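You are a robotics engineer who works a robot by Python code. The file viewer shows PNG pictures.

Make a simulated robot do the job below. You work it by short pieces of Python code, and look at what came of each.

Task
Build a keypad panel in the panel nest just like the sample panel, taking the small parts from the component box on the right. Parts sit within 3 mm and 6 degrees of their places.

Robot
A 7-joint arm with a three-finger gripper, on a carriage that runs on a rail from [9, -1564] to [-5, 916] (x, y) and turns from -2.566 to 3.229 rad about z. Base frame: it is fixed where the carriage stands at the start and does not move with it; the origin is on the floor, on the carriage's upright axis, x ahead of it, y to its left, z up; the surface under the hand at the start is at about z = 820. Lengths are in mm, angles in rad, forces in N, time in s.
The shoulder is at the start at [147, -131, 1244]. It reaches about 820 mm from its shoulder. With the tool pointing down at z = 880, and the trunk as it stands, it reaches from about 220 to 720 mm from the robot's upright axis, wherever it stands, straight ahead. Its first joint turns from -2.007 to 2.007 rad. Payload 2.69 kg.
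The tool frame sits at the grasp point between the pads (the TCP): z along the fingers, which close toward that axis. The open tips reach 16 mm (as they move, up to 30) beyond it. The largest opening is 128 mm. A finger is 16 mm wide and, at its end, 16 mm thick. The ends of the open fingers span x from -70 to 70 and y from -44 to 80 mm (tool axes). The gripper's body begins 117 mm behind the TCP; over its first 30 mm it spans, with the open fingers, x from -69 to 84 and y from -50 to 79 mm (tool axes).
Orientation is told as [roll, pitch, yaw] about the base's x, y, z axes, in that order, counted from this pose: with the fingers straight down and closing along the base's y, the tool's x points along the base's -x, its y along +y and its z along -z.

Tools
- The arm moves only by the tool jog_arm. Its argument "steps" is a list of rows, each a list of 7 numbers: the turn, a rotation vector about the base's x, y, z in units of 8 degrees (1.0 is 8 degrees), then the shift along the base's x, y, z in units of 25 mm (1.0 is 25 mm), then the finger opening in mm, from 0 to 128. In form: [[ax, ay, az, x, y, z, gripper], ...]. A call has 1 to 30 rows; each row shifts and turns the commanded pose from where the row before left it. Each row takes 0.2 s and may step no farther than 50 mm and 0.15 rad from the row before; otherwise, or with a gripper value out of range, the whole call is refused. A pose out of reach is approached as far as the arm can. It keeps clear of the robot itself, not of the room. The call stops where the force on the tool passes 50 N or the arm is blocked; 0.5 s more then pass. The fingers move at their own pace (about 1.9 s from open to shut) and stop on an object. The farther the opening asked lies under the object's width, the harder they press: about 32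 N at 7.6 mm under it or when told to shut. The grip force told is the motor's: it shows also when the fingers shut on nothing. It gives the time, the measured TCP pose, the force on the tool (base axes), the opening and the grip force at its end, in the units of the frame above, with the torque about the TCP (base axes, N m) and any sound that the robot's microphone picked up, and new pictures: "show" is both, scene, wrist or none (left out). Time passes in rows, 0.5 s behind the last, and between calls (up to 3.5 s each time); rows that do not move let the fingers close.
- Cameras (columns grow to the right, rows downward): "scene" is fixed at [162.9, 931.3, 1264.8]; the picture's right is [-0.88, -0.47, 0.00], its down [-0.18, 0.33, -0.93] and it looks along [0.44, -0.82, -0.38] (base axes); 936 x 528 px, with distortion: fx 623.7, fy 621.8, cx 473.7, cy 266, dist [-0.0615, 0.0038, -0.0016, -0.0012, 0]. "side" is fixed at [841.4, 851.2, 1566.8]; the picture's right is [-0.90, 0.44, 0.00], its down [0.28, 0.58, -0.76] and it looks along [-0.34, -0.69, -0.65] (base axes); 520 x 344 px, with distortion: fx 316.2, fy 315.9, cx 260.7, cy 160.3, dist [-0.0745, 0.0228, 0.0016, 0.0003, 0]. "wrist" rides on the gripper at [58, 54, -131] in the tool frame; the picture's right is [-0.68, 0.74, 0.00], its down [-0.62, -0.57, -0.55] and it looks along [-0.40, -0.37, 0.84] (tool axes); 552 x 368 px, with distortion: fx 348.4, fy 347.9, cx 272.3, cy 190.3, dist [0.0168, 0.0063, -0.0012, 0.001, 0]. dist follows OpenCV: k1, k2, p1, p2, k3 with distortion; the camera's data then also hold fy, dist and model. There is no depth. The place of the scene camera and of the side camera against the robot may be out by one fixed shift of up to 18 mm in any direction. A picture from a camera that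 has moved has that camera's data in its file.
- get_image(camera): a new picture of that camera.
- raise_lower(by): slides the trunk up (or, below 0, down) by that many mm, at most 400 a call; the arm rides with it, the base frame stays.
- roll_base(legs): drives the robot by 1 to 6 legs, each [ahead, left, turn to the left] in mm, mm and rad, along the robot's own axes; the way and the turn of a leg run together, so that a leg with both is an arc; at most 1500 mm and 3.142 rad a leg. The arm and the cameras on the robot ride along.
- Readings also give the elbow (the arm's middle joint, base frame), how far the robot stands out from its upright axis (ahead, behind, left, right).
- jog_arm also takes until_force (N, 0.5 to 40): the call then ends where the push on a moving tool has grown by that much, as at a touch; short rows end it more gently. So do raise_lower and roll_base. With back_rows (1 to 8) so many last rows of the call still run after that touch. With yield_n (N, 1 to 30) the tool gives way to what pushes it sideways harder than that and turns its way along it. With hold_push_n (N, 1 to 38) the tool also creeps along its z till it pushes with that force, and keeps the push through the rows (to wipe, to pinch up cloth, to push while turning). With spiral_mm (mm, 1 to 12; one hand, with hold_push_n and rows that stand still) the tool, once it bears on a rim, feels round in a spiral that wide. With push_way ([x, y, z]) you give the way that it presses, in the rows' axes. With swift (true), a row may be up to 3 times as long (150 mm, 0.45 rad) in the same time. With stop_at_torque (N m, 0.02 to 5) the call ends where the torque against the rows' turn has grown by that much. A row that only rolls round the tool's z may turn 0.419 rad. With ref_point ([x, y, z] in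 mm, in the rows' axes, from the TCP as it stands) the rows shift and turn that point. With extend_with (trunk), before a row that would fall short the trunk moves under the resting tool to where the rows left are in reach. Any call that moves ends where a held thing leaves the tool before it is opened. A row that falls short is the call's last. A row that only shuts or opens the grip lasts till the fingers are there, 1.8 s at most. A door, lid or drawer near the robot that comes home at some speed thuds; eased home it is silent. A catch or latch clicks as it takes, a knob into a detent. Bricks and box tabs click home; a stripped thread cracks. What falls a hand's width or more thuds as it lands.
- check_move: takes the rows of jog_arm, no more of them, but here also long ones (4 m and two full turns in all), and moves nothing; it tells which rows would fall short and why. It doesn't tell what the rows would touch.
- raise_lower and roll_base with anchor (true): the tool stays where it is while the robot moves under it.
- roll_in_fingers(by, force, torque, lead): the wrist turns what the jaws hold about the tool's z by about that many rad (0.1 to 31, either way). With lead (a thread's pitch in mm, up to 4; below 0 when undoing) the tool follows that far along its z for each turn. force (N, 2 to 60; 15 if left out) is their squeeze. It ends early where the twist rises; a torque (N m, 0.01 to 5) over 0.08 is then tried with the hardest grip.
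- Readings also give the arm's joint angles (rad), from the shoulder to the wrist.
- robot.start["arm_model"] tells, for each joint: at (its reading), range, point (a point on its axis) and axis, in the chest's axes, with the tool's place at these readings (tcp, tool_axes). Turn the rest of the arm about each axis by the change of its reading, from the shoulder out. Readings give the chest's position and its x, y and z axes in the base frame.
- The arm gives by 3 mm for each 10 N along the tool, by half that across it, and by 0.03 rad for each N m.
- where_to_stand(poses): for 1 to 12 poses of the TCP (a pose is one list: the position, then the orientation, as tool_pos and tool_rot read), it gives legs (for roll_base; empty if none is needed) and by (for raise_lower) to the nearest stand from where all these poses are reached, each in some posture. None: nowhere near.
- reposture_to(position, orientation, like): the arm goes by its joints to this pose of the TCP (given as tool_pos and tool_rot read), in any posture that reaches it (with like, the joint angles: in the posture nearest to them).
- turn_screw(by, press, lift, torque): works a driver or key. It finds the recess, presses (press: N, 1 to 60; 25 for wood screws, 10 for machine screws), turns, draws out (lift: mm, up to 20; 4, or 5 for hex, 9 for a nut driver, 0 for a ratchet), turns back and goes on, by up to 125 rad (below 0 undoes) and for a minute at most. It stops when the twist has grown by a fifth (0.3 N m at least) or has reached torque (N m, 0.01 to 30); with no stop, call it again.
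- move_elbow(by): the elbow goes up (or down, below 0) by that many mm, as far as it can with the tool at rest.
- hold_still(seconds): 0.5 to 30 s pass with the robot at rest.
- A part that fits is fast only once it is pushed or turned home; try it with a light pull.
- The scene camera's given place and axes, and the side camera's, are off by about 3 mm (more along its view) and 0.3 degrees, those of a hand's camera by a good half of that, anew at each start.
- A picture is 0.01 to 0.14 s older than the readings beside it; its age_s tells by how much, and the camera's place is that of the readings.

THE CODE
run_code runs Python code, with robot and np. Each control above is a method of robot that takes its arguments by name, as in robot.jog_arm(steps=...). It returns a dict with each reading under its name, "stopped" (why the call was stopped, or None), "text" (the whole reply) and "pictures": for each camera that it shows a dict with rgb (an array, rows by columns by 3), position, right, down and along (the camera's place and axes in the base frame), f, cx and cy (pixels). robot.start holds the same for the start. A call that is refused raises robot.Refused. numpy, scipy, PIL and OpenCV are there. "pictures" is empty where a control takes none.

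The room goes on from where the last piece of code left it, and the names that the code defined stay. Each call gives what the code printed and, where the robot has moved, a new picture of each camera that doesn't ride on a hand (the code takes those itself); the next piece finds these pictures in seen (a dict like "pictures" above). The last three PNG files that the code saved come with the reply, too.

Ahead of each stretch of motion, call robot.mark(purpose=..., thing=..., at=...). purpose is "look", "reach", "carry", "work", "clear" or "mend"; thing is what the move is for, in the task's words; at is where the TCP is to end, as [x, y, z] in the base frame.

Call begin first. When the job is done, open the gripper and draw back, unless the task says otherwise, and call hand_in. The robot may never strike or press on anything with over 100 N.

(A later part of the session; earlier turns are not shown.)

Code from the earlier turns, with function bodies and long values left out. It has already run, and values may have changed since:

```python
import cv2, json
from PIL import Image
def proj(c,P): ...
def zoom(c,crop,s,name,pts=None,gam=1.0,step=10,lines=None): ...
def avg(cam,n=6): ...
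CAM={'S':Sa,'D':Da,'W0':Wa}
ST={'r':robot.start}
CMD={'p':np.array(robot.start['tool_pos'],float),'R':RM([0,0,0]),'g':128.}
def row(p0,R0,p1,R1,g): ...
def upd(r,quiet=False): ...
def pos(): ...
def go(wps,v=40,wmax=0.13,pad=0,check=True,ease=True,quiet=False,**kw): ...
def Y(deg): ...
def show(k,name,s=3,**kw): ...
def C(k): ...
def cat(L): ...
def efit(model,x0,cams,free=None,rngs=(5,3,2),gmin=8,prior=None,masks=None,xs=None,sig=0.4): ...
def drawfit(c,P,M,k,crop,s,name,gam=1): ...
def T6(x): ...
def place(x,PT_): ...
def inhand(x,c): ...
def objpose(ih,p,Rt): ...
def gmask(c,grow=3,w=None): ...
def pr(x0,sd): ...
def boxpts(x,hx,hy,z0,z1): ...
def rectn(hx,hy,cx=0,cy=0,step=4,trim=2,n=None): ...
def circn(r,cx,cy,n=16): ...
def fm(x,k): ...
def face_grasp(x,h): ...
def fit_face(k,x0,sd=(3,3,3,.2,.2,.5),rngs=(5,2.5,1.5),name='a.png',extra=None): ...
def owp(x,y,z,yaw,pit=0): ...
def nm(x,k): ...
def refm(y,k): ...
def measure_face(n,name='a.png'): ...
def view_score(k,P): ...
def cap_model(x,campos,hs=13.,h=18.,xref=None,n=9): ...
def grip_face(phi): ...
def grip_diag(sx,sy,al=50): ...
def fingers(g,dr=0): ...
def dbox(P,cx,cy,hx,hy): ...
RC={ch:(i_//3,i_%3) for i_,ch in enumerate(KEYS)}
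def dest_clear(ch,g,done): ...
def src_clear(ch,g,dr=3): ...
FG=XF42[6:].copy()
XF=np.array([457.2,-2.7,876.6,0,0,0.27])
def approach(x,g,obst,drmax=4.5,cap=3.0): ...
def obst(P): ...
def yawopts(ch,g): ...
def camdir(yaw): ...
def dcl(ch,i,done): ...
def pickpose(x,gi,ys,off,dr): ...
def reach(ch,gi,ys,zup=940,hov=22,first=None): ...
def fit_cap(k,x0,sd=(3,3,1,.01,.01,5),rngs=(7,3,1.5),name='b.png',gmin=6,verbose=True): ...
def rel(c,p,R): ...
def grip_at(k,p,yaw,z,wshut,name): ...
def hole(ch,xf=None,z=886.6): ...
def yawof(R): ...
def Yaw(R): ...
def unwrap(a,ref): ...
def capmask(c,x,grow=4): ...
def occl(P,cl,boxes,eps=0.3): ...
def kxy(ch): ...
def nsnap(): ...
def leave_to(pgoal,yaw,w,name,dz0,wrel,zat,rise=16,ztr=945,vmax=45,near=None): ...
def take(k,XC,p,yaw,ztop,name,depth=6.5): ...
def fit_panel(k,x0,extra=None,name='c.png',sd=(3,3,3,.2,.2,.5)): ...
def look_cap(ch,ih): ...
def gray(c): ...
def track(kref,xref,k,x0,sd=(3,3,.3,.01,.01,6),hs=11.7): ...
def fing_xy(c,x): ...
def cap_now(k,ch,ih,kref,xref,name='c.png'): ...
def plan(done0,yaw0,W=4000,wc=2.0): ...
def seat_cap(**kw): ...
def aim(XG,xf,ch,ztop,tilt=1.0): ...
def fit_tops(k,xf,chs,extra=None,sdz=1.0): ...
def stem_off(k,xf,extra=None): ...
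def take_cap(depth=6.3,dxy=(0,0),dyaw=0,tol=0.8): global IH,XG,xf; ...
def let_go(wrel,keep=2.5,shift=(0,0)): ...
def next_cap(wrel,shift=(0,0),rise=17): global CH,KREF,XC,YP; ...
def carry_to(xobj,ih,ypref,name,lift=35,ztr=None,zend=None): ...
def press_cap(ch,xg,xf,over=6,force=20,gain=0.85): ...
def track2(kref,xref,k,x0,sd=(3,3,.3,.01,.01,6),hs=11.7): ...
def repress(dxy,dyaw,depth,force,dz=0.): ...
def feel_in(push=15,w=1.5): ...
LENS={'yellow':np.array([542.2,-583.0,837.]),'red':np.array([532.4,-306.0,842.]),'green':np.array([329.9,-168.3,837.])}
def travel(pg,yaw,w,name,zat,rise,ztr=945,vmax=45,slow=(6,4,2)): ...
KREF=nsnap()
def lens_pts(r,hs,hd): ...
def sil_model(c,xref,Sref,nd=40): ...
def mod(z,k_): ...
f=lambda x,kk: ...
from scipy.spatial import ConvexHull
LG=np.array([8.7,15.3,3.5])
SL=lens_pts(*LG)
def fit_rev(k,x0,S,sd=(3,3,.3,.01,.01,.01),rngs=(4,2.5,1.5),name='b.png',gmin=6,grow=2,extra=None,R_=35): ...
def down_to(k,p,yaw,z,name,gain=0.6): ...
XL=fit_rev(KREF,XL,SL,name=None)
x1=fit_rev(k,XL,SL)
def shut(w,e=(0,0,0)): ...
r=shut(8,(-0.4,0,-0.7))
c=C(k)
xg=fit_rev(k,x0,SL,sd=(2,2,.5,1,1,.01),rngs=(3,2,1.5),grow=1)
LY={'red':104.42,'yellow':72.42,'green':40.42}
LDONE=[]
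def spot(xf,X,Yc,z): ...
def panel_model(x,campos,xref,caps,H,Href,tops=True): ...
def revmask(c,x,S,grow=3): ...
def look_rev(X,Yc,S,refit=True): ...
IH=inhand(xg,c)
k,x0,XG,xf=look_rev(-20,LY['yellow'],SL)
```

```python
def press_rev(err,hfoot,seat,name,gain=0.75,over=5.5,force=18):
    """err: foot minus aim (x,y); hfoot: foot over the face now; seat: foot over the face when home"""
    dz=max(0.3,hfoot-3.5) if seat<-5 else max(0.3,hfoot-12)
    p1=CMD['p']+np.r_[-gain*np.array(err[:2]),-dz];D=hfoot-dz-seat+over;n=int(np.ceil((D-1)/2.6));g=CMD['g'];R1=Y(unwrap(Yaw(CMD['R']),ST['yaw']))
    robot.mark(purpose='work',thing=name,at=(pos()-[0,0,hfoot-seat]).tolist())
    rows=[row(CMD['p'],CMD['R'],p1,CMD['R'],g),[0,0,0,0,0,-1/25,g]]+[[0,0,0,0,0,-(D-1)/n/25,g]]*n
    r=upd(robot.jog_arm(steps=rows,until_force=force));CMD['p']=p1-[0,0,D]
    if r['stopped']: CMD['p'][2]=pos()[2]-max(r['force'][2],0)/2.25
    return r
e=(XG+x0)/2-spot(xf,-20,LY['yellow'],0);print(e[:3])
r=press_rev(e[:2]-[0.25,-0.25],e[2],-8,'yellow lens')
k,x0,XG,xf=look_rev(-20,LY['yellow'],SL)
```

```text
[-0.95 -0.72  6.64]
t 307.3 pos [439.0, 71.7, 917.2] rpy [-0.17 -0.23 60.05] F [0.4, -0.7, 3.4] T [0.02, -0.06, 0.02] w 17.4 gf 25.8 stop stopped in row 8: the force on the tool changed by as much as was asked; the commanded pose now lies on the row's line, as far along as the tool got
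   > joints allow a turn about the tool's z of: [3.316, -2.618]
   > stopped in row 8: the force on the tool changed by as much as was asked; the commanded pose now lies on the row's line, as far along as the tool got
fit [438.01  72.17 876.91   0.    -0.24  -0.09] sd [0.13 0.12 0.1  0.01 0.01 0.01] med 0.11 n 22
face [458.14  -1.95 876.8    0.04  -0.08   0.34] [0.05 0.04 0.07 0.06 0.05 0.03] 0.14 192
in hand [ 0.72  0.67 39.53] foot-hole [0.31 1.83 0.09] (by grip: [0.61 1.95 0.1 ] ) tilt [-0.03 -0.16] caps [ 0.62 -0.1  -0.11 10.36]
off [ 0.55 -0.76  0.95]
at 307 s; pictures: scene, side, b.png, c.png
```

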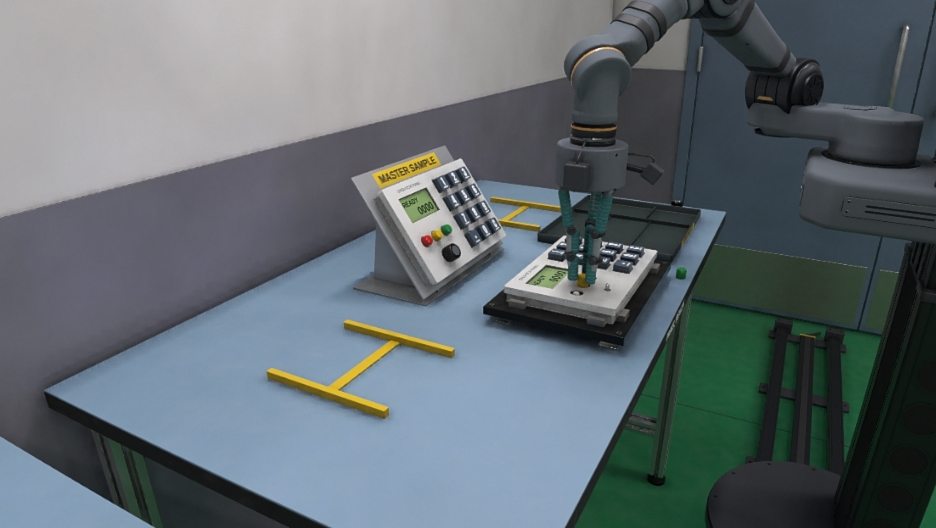

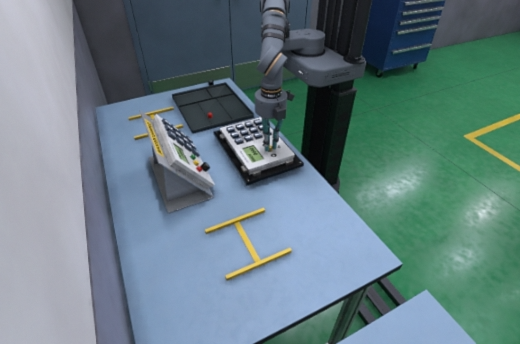

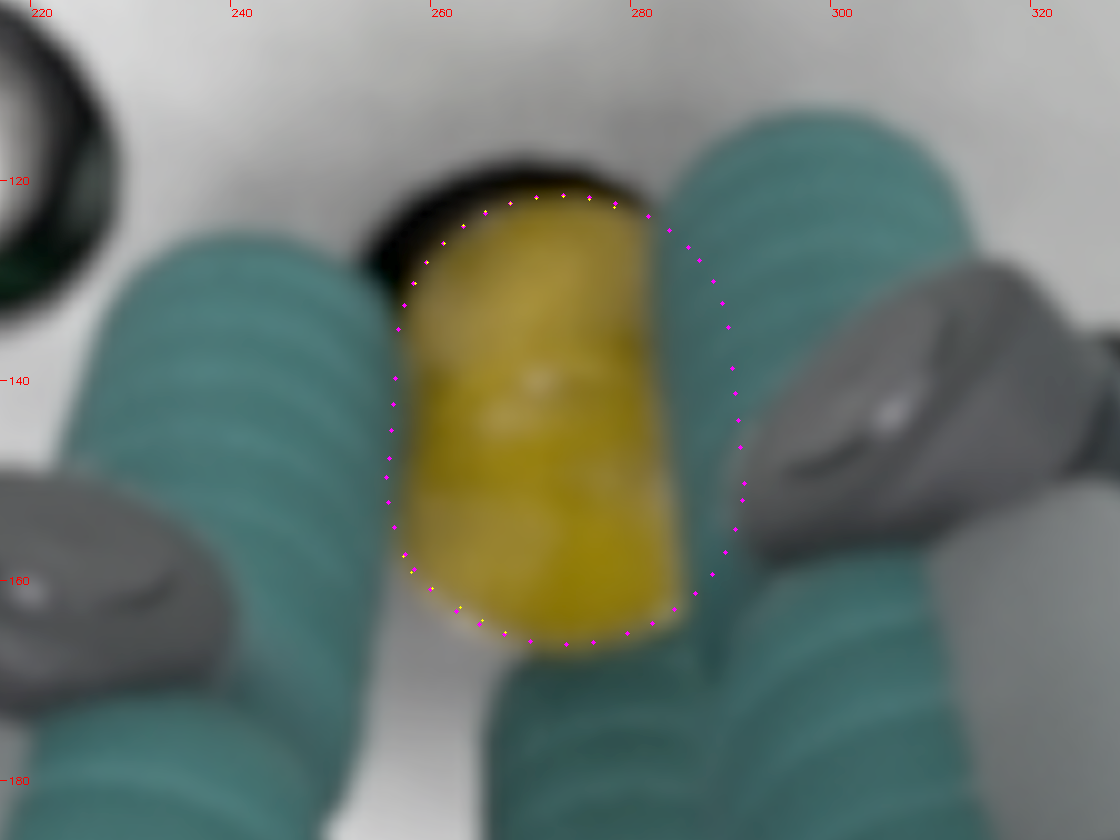

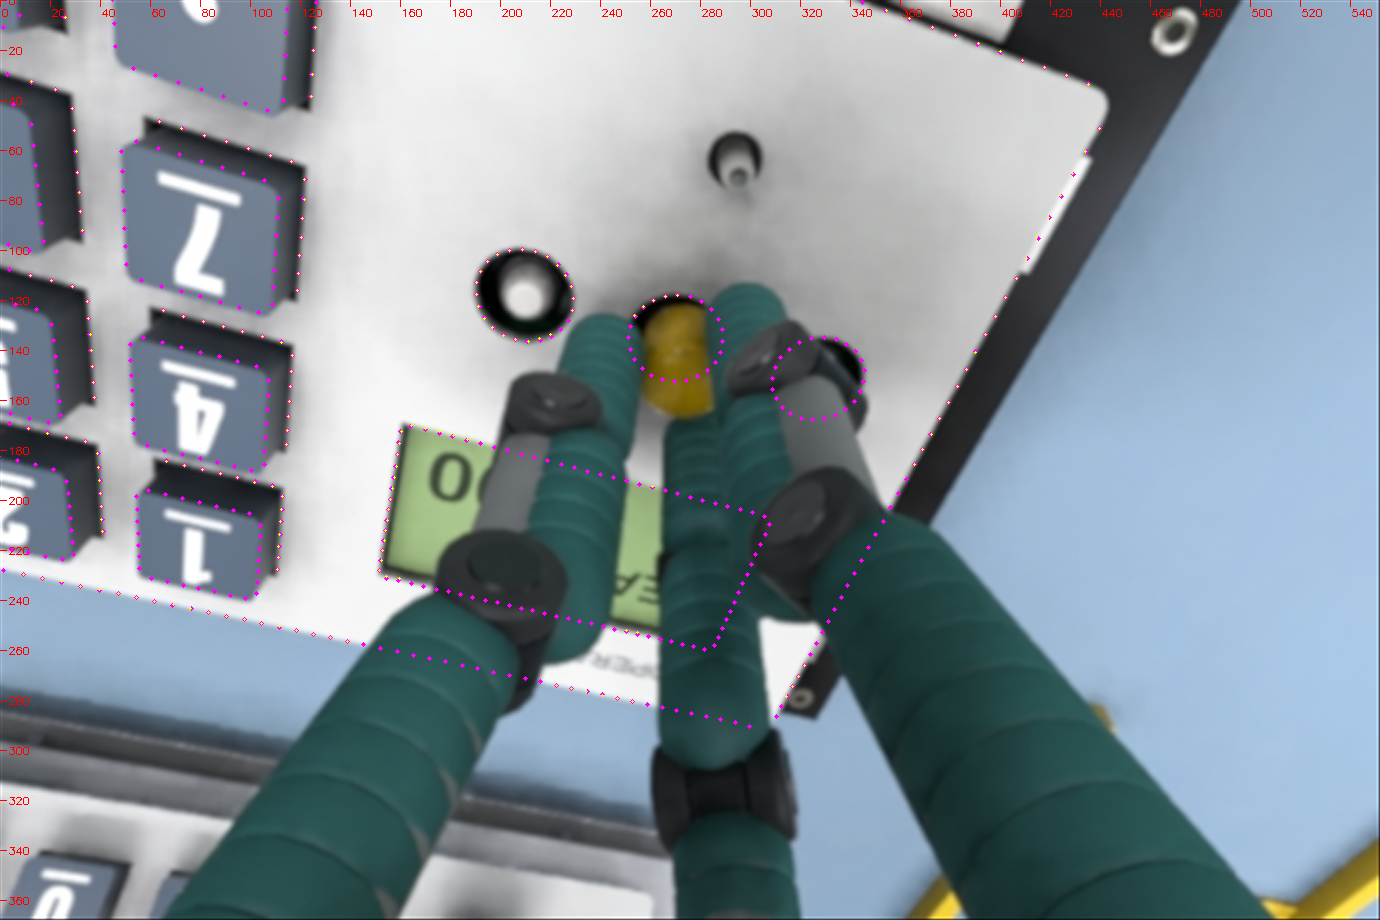

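```python
robot.mark(purpose='work',thing='yellow lens',at=(pos()-[0,1.8,8]).tolist())
r=go([(CMD['p']+[-0.1,-1.2,1.0],None,None)],v=3,ease=False)
r=feel_in(15,2.0)
k,x0,XG,xf=look_rev(-20,LY['yellow'],SL,refit=False);zoom(CAM[k],(200,80,350,190),8,'b.png',gam=.75);
```

```text
t 307.6 pos [439.0, 71.5, 917.1] rpy [-0.06 -0.23 60.05] F [-0.6, 0.7, 2.9] T [0.04, 0.05, -0.02] w 17.4 gf 26.3 stop None
   > joints allow a turn about the tool's z of: [3.316, -2.618]
    err [0.71 1.83 0.41] [ 0.17 -0.16 -0.11] q [0.12, -1.176, 0.866, 1.361, -0.29, 1.066, -0.279] chest z 1150.4
t 314.0 pos [437.8, 68.0, 910.2] rpy [-0.06 -0.34 60.05] F [-0.7, -0.8, 3.2] T [-0.07, 0.09, 0.01] w 17.4 gf 26.0 stop stopped in row 8: it sank and bears again, or is held from two sides; the commanded pose is now the measured one
   > mean force: [-1.07, 0.25, 7.79]
   > joints allow a turn about the tool's z of: [3.316, -2.618]
   > the tool went since the first touch: [-0.3, -2.8, -6.7]
   > heard: snap
   > stopped in row 8: it sank and bears again, or is held from two sides; the commanded pose is now the measured one
face [457.65  -3.43 876.4   -0.    -0.07   0.31] [0.05 0.03 0.07 0.04 0.05 0.03] 0.13 183
in hand [ 0.47  0.47 39.53] foot-hole [ 0.4  -1.08 -6.81] (by grip: [ 0.4  -1.08 -6.81] ) tilt [ 0.1  -0.13] caps [ 0.74 -0.79 -0.03 10.44]
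off [ 0.11 -0.55  2.33]
at 314 s; pictures: scene, side, c.png, b.png
```

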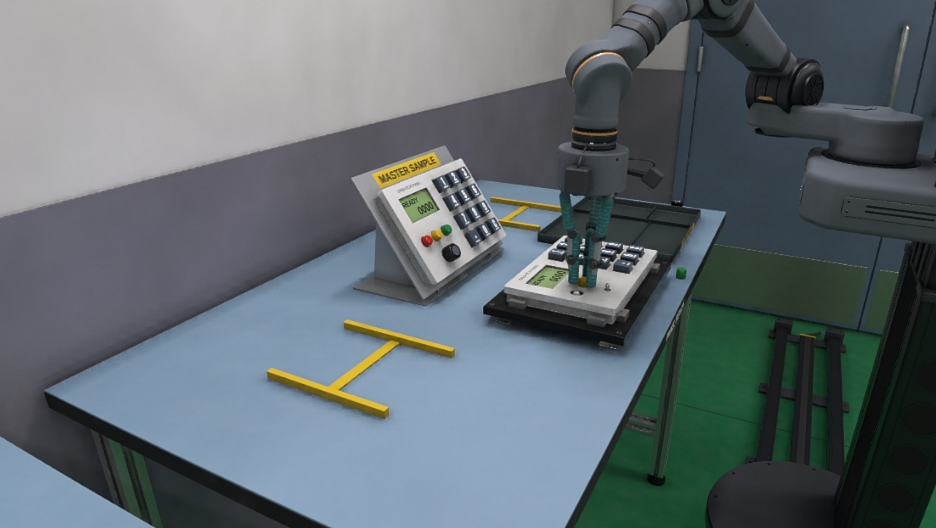

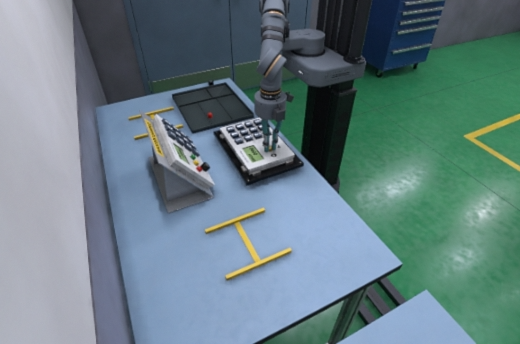

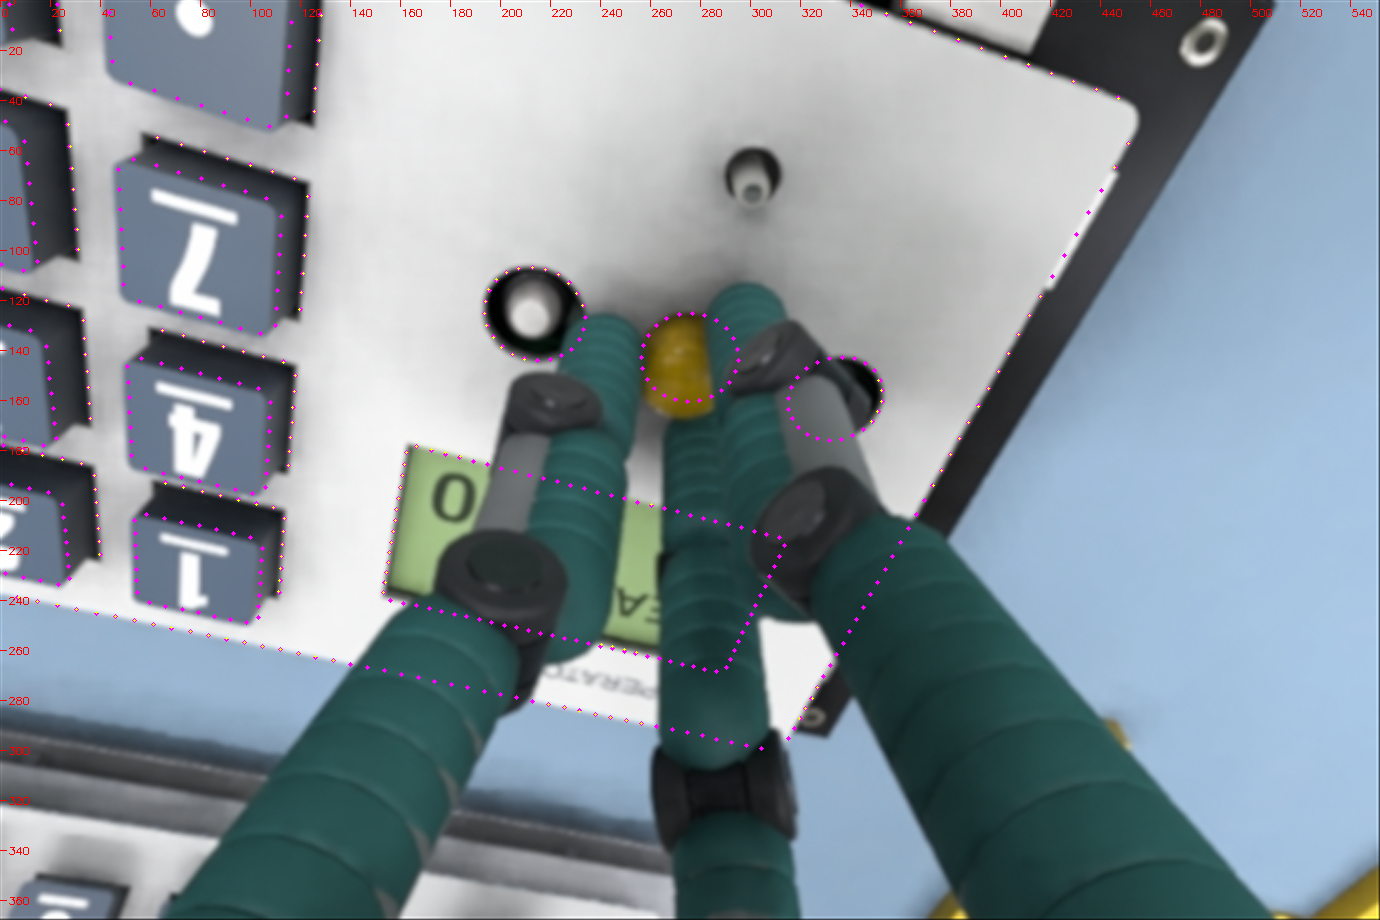

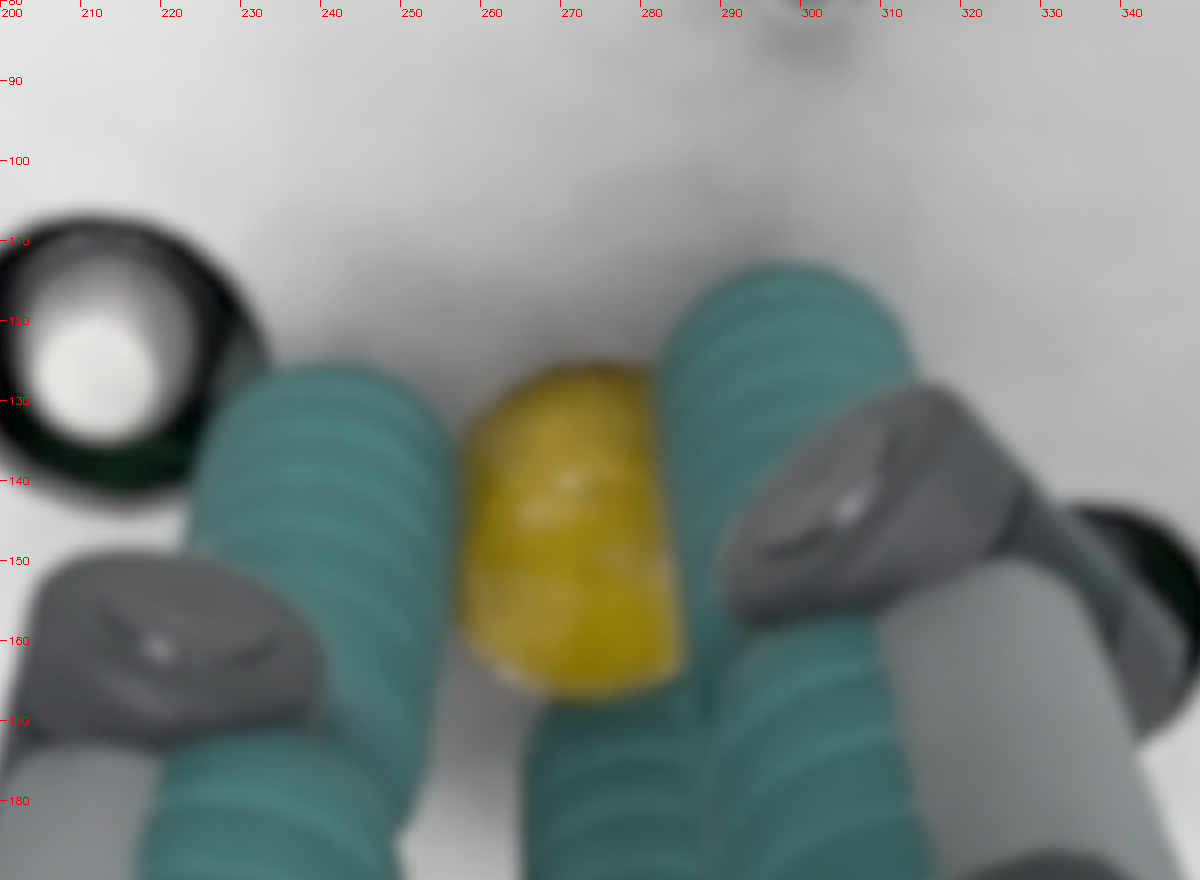

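```python
LDONE.append('yellow');r=let_go(23);assert 'heard' not in r['text']
ST['off']=np.array([0.2,0.,0.]);q=LENS['red']
travel(np.r_[q[:2],q[2]+29.5+14]+ST['off'],12,26,'red lens',q[2]+29.1-7.5,18)
KREF=nsnap();show(KREF,'a.png',2.2);XL=fit_rev(KREF,np.r_[q[:2],824,0,0,0],SL)
s3,_=avg('scene',12);CAM['S72']=s3;cs=C('S72');x0=np.r_[XF,10.3]
xp,i=efit(lambda x,kk:panel_model(x,cs['position'],x0,list(RC),x[6],10),x0,{'S72':cs},rngs=(2,1.5,1.0),gmin=8,prior=pr(x0,[4,4,4,.2,.2,1,.2]));print(xp,i['sd'])
ims=[]
for H in(10,12):
    L=[];S=lens_pts(8.9,16,2)+[-20,72.42,H-18];S[:,2]=np.maximum(S[:,2],0);u=proj(cs,place(xp,(S,S*0))[0]);hv=ConvexHull(u).vertices;L.append(u[np.r_[hv,hv[0]]])
    for Yc in LY.values(): P=circn(9.85,-20,Yc,40)[0];L.append(proj(cs,place(xp,(P,P*0))[0]))
    ims.append(zoom(cs,(562,265,606,300),16,None,lines=L))
Image.fromarray(np.hstack(ims)).save('c.png')
```

```text
t 315.3 pos [440.1, 69.2, 909.2] rpy [-0.06 -0.34 60.05] F [0.2, -0.1, 0.5] T [0.02, -0.01, 0.01] w 23.3 gf 0.1 stop None
   > joints allow a turn about the tool's z of: [3.316, -2.618]
t 318.7 pos [534.9, -303.9, 882.7] rpy [-0.23  0.06 12.15] F [0.5, 0.2, 0.4] T [-0.01, -0.02, -0.05] w 26.2 gf 0.3 stop None
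   > joints allow a turn about the tool's z of: [3.142, -2.793]
    err [ 2.3  2.1 -2.8] q [0.812, -1.101, 0.749, 1.796, -0.185, 0.695, -0.093]
fit [ 531.75 -304.59  826.91   -0.     -0.      0.  ] sd [0.3  0.19 0.83 0.01 0.01 0.01] med 0.22 n 54
[456.95  -0.68 877.1   -0.11   0.07   0.34  10.93] [0.3  0.99 0.42 0.05 0.07 0.05 0.12]
at 319 s; pictures: scene, side, a.png, b.png, c.png
```

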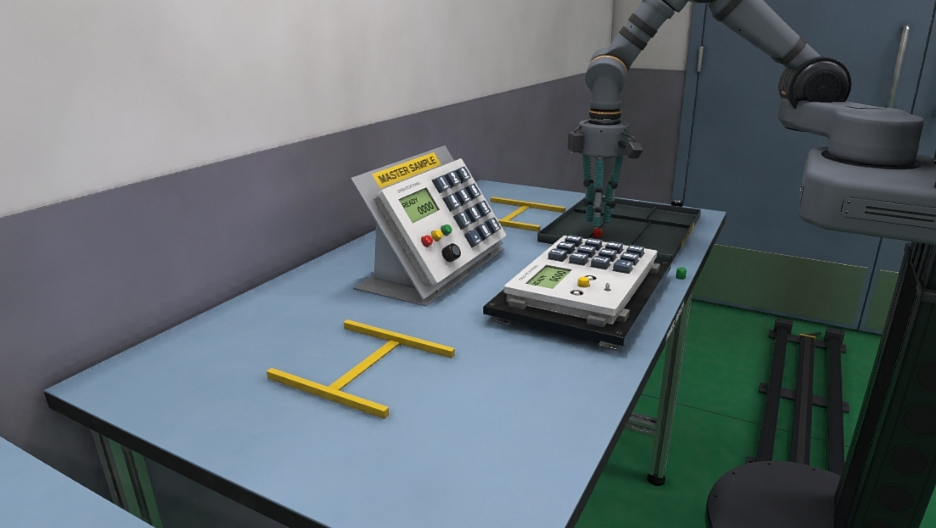

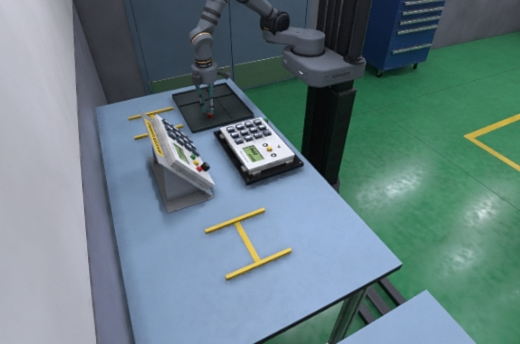

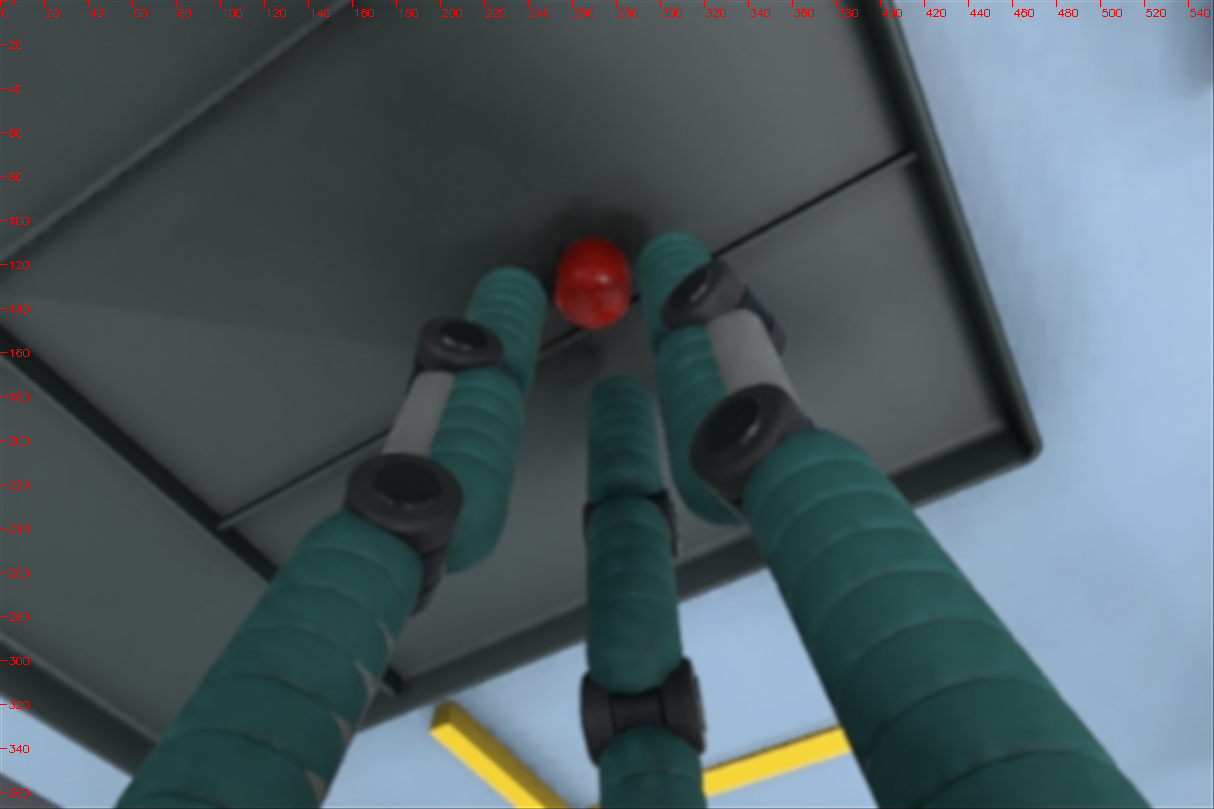

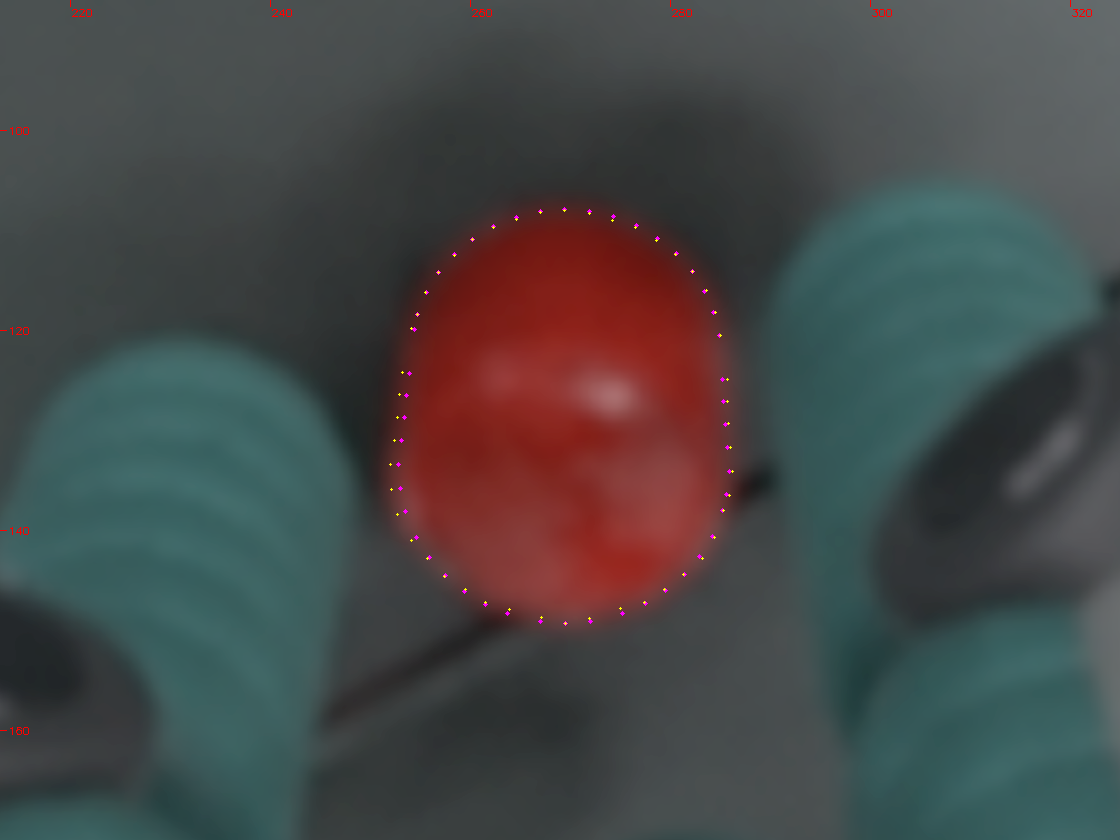

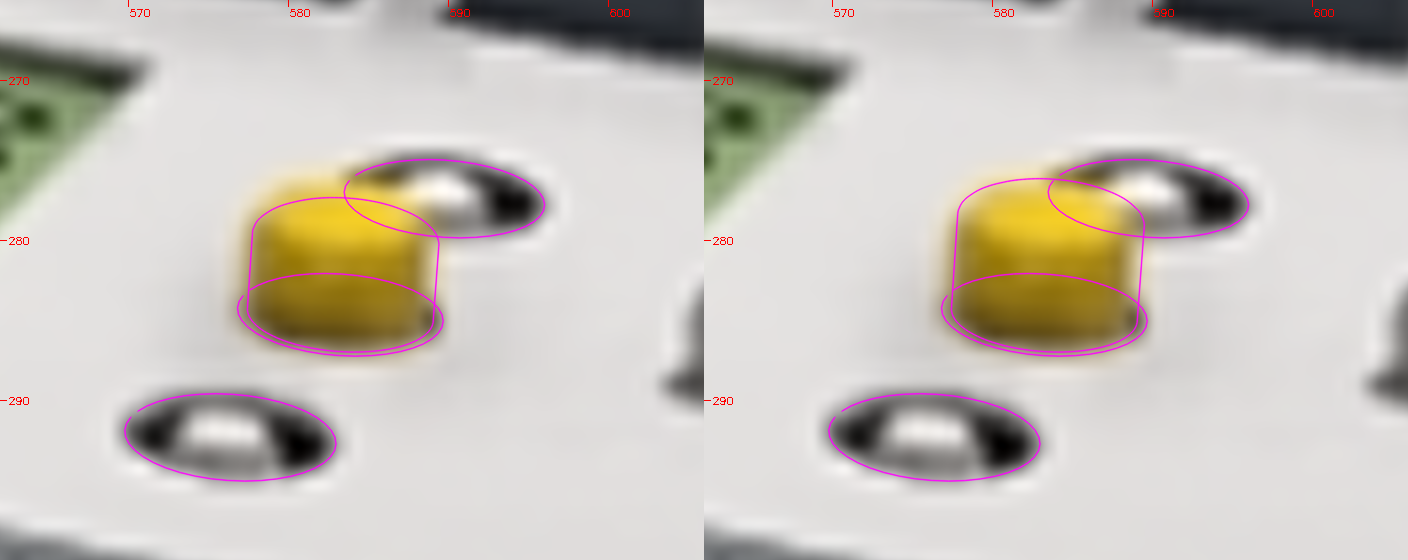

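```python
def fit_xy(k,x0,S,rngs=(4,2.5,1.5),name='b.png',gmin=6,grow=2,R_=35):
    c=C(k);x0=np.array(x0,float);m=sil_model(c,x0,S)
    x,i=efit(lambda x,kk:m(x,S),x0,{k:c},free=[0,1],rngs=rngs,masks={k:gmask(c,grow)},gmin=gmin,prior=pr(x0,[4,4]));print('fit',x[:3],'sd',i['sd'],'med %.2f'%i['med'],'n',i['n'])
    if name:
        u=proj(c,x[:3]+[0,0,9]);drawfit(c,m(x,S)[0],i['M'],k,(int(u[0]-R_*1.6),int(u[1]-R_*1.2),int(u[0]+R_*1.6),int(u[1]+R_*1.2)),350/R_,name,gam=.75)
    return x
SL=lens_pts(8.85,15.3,3.2)
XL=fit_xy(KREF,np.r_[XL[:2],824,0,0,0],SL,name=None)
ST['off']=np.array([-0.8,-0.8,1.8])
down_to(KREF,XL[:2],12,863.7,'red lens',gain=0.5)
k=nsnap();c=C(k);x1=fit_xy(k,XL,SL);e=x1[:3]+[0,0,39.7]-c['P'];print('off by',e)
assert np.hypot(*e[:2])<2.5
r=shut(8,e*0.6 if np.linalg.norm(e)>1.0 else (0,0,0));assert 14<r['width']<21;ST['held']='red lens'
k=nsnap();c=C(k);xg=fit_xy(k,np.r_[c['P'][:2],824,0,0,0],SL,rngs=(3,2,1.5),grow=1,name='c.png');IH=inhand(xg,c);print(IH[0])
```

```text
fit [ 532.82 -305.25  824.  ] sd [0.06 0.07] med 0.17 n 50
fit [ 533.27 -305.52  824.  ] sd [0.07 0.09] med 0.18 n 37
off by [-0.32  0.65  0.43]
t 321.0 pos [532.6, -305.7, 862.7] rpy [ 0.46 -0.34 12.09] F [0.3, 0.3, 0.8] T [-0.02, -0.02, -0.01] w 17.3 gf 25.1 stop None
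   > mean force: [0.18, 0.04, -0.07]
   > joints allow a turn about the tool's z of: [2.967, -2.793]
fit [ 532.98 -305.83  824.  ] sd [0.08 0.12] med 0.07 n 17
[ 0.83  0.14 39.29]
at 321 s; pictures: scene, side, b.png, c.png
```

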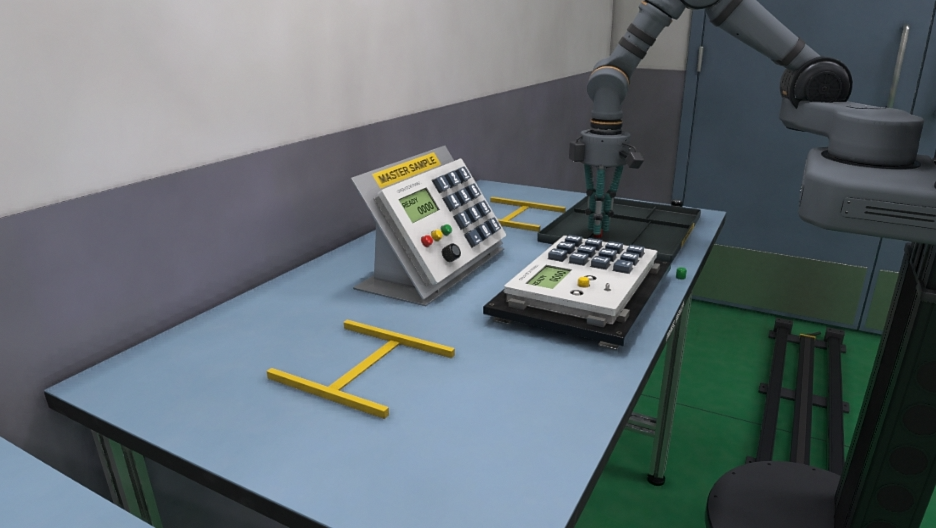

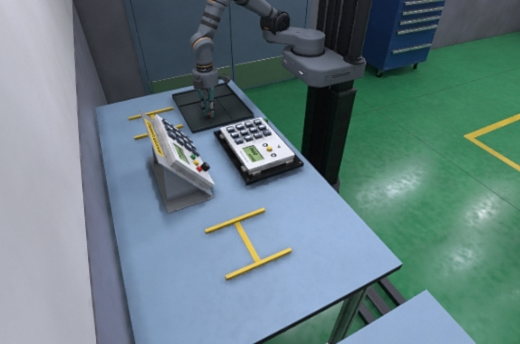

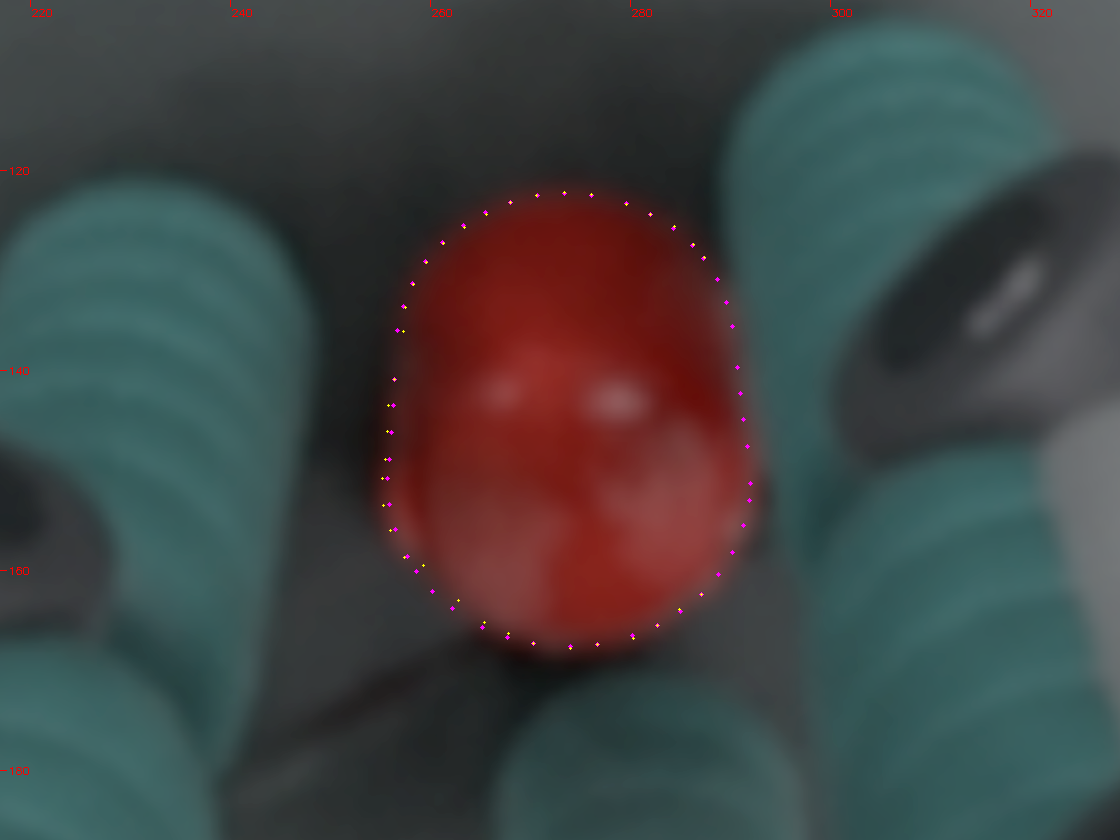

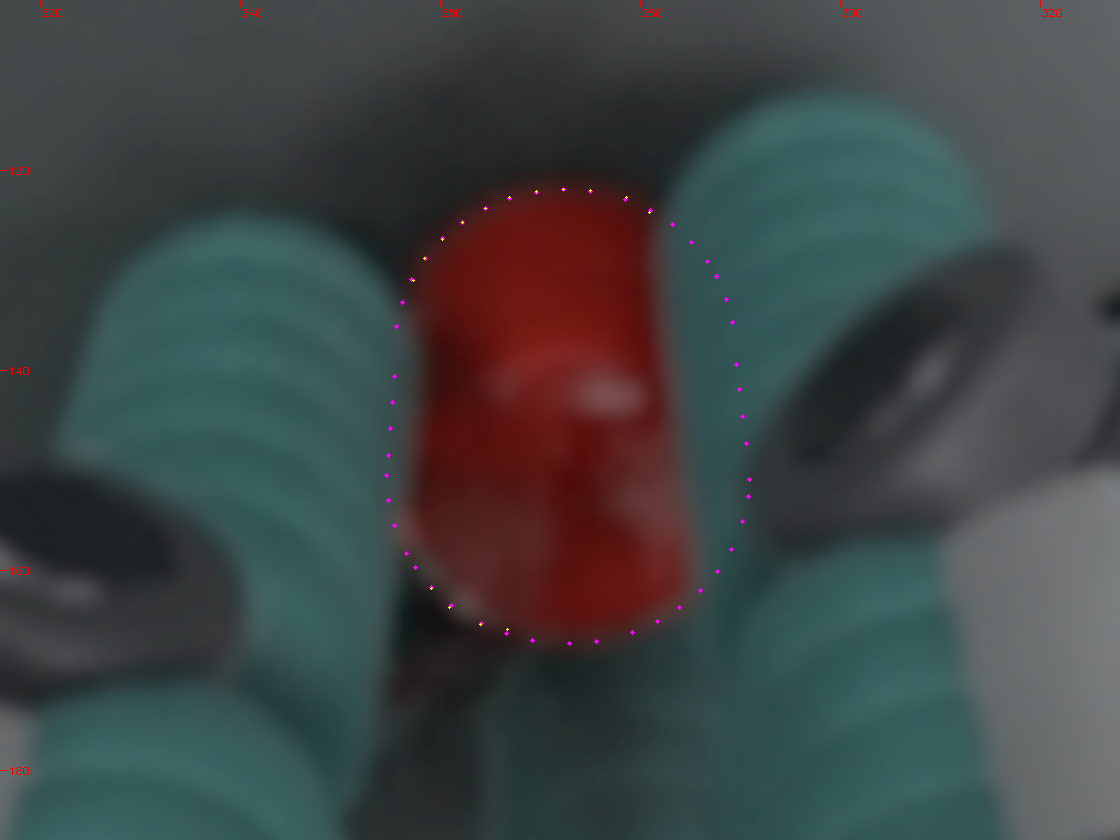

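```python
xg[3:]=0;IH=inhand(xg,c);IH=(np.array([0.65,0.3,39.3]),IH[1]);ST['off']=np.array([-0.6,-0.6,1.2])
carry_to(spot(XF,-20,LY['red'],3.5)+[0.3,-0.4,0,0,0,0],IH,12,'red lens');k,x0,XG,xf=look_rev(-20,LY['red'],SL)
```

```text
t 324.4 pos [438.0, 100.9, 918.6] rpy [ 0.23 -0.06 11.86] F [0.5, -0.1, -0.1] T [-0.02, -0.02, -0.01] w 18.1 gf 25.7 stop None
   > joints allow a turn about the tool's z of: [2.443, -3.491]
    err [ 1.01  0.75 -2.  ] q [0.0, -1.068, 0.888, 1.293, -0.304, 1.122, 0.555]
fit [437.45 101.41 879.11  -0.3    0.13  -0.11] sd [0.1  0.11 0.1  0.01 0.01 0.01] med 0.15 n 25
face [458.02  -2.57 877.01   0.05   0.23   0.19] [0.03 0.07 0.08 0.04 0.06 0.03] 0.1 195
in hand [ 0.36  0.91 39.31] foot-hole [-0.22 -0.37  1.92] (by grip: [-0.38 -1.03  1.93] ) tilt [-0.36 -0.1 ] caps [ 0.54 -0.74 -0.04 10.46]
off [-0.15 -0.21  2.59]
at 324 s; pictures: scene, side, b.png, c.png
```

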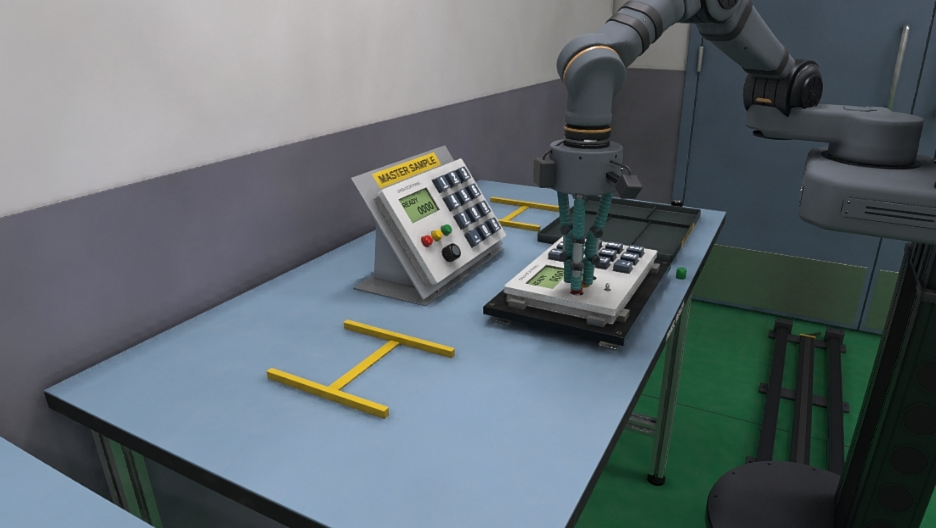

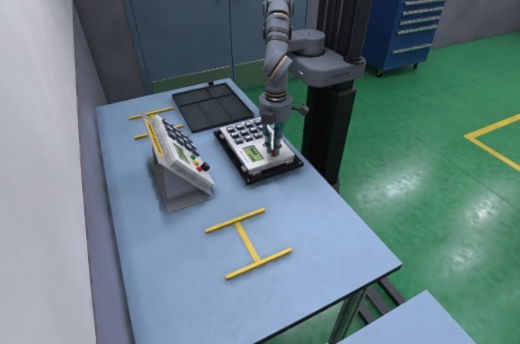

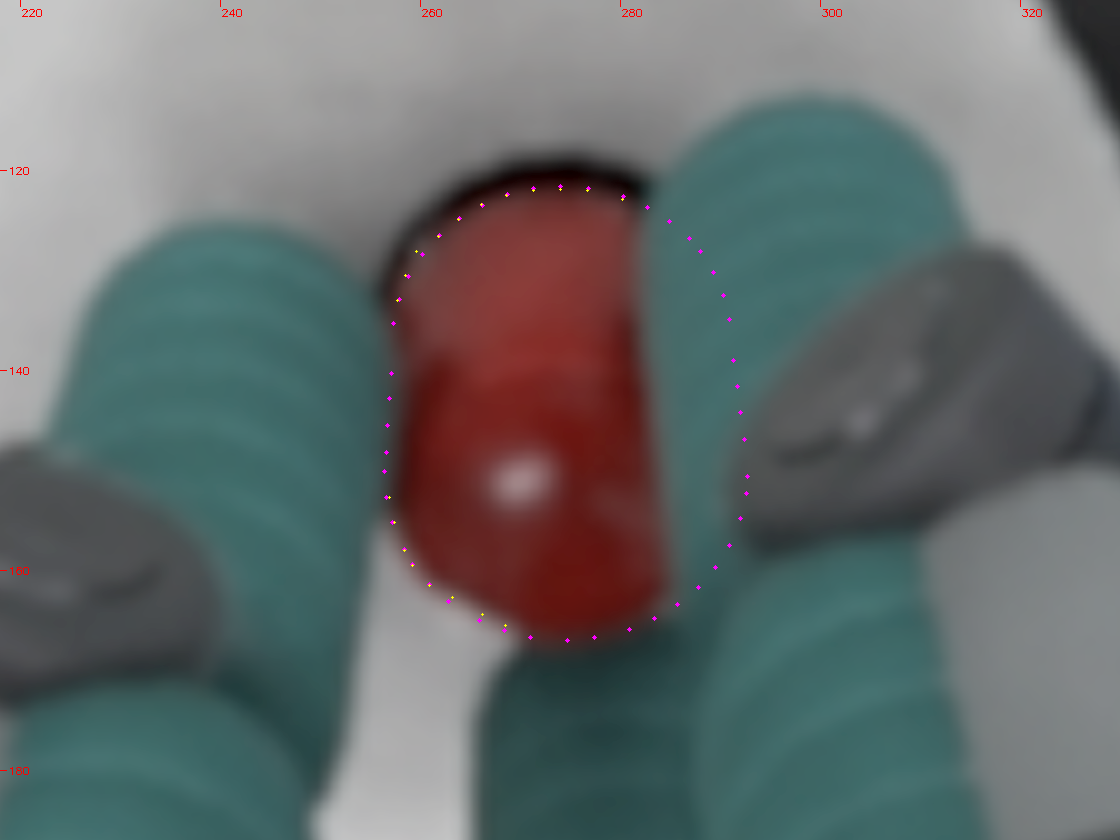

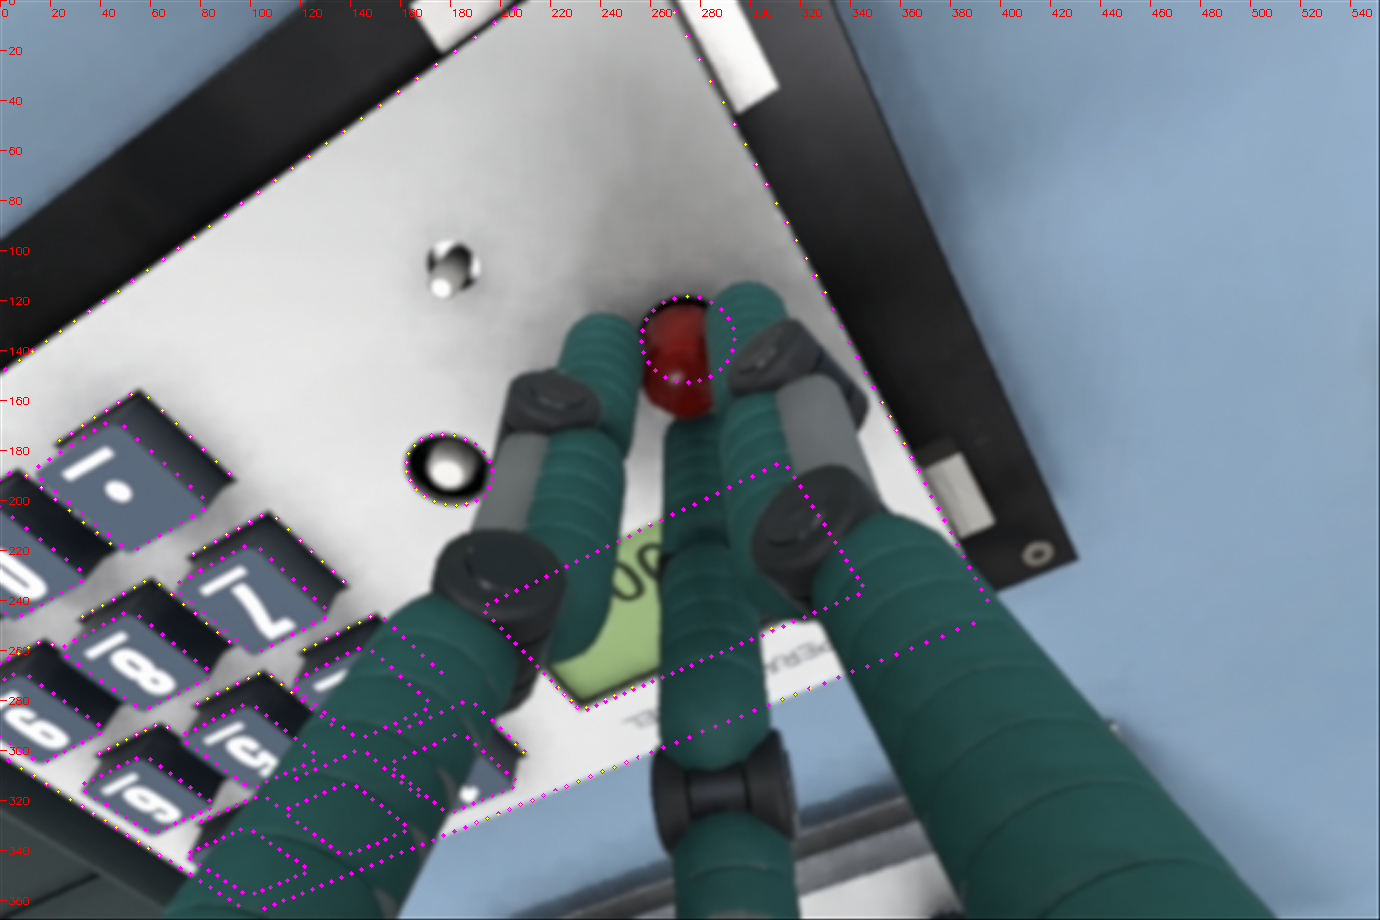

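```python
import inspect
r=press_rev([-0.5,-0.2],1.9,-7,'red lens',gain=0.6)
k,x0,XG,xf=look_rev(-20,LY['red'],SL,refit=False)
```

```text
t 326.3 pos [438.1, 102.2, 909.6] rpy [ 0.29 -0.06 11.86] F [-2.0, -2.0, 11.1] T [-0.03, 0.08, -0.02] w 18.1 gf 25.5 stop None
   > joints allow a turn about the tool's z of: [2.443, -3.491]
   > heard: snap
face [457.52  -0.81 877.09   0.02   0.26   0.13] [0.03 0.06 0.08 0.04 0.06 0.03] 0.12 188
in hand [ 0.65  0.3  39.3 ] foot-hole [-0.23 -0.98 -6.96] (by grip: [-0.23 -0.98 -6.96] ) tilt [-0.23 -0.07] caps [ 0.47 -0.6   0.01 10.61]
off [-0.15 -0.09  2.07]
at 326 s; pictures: scene, side, c.png
```

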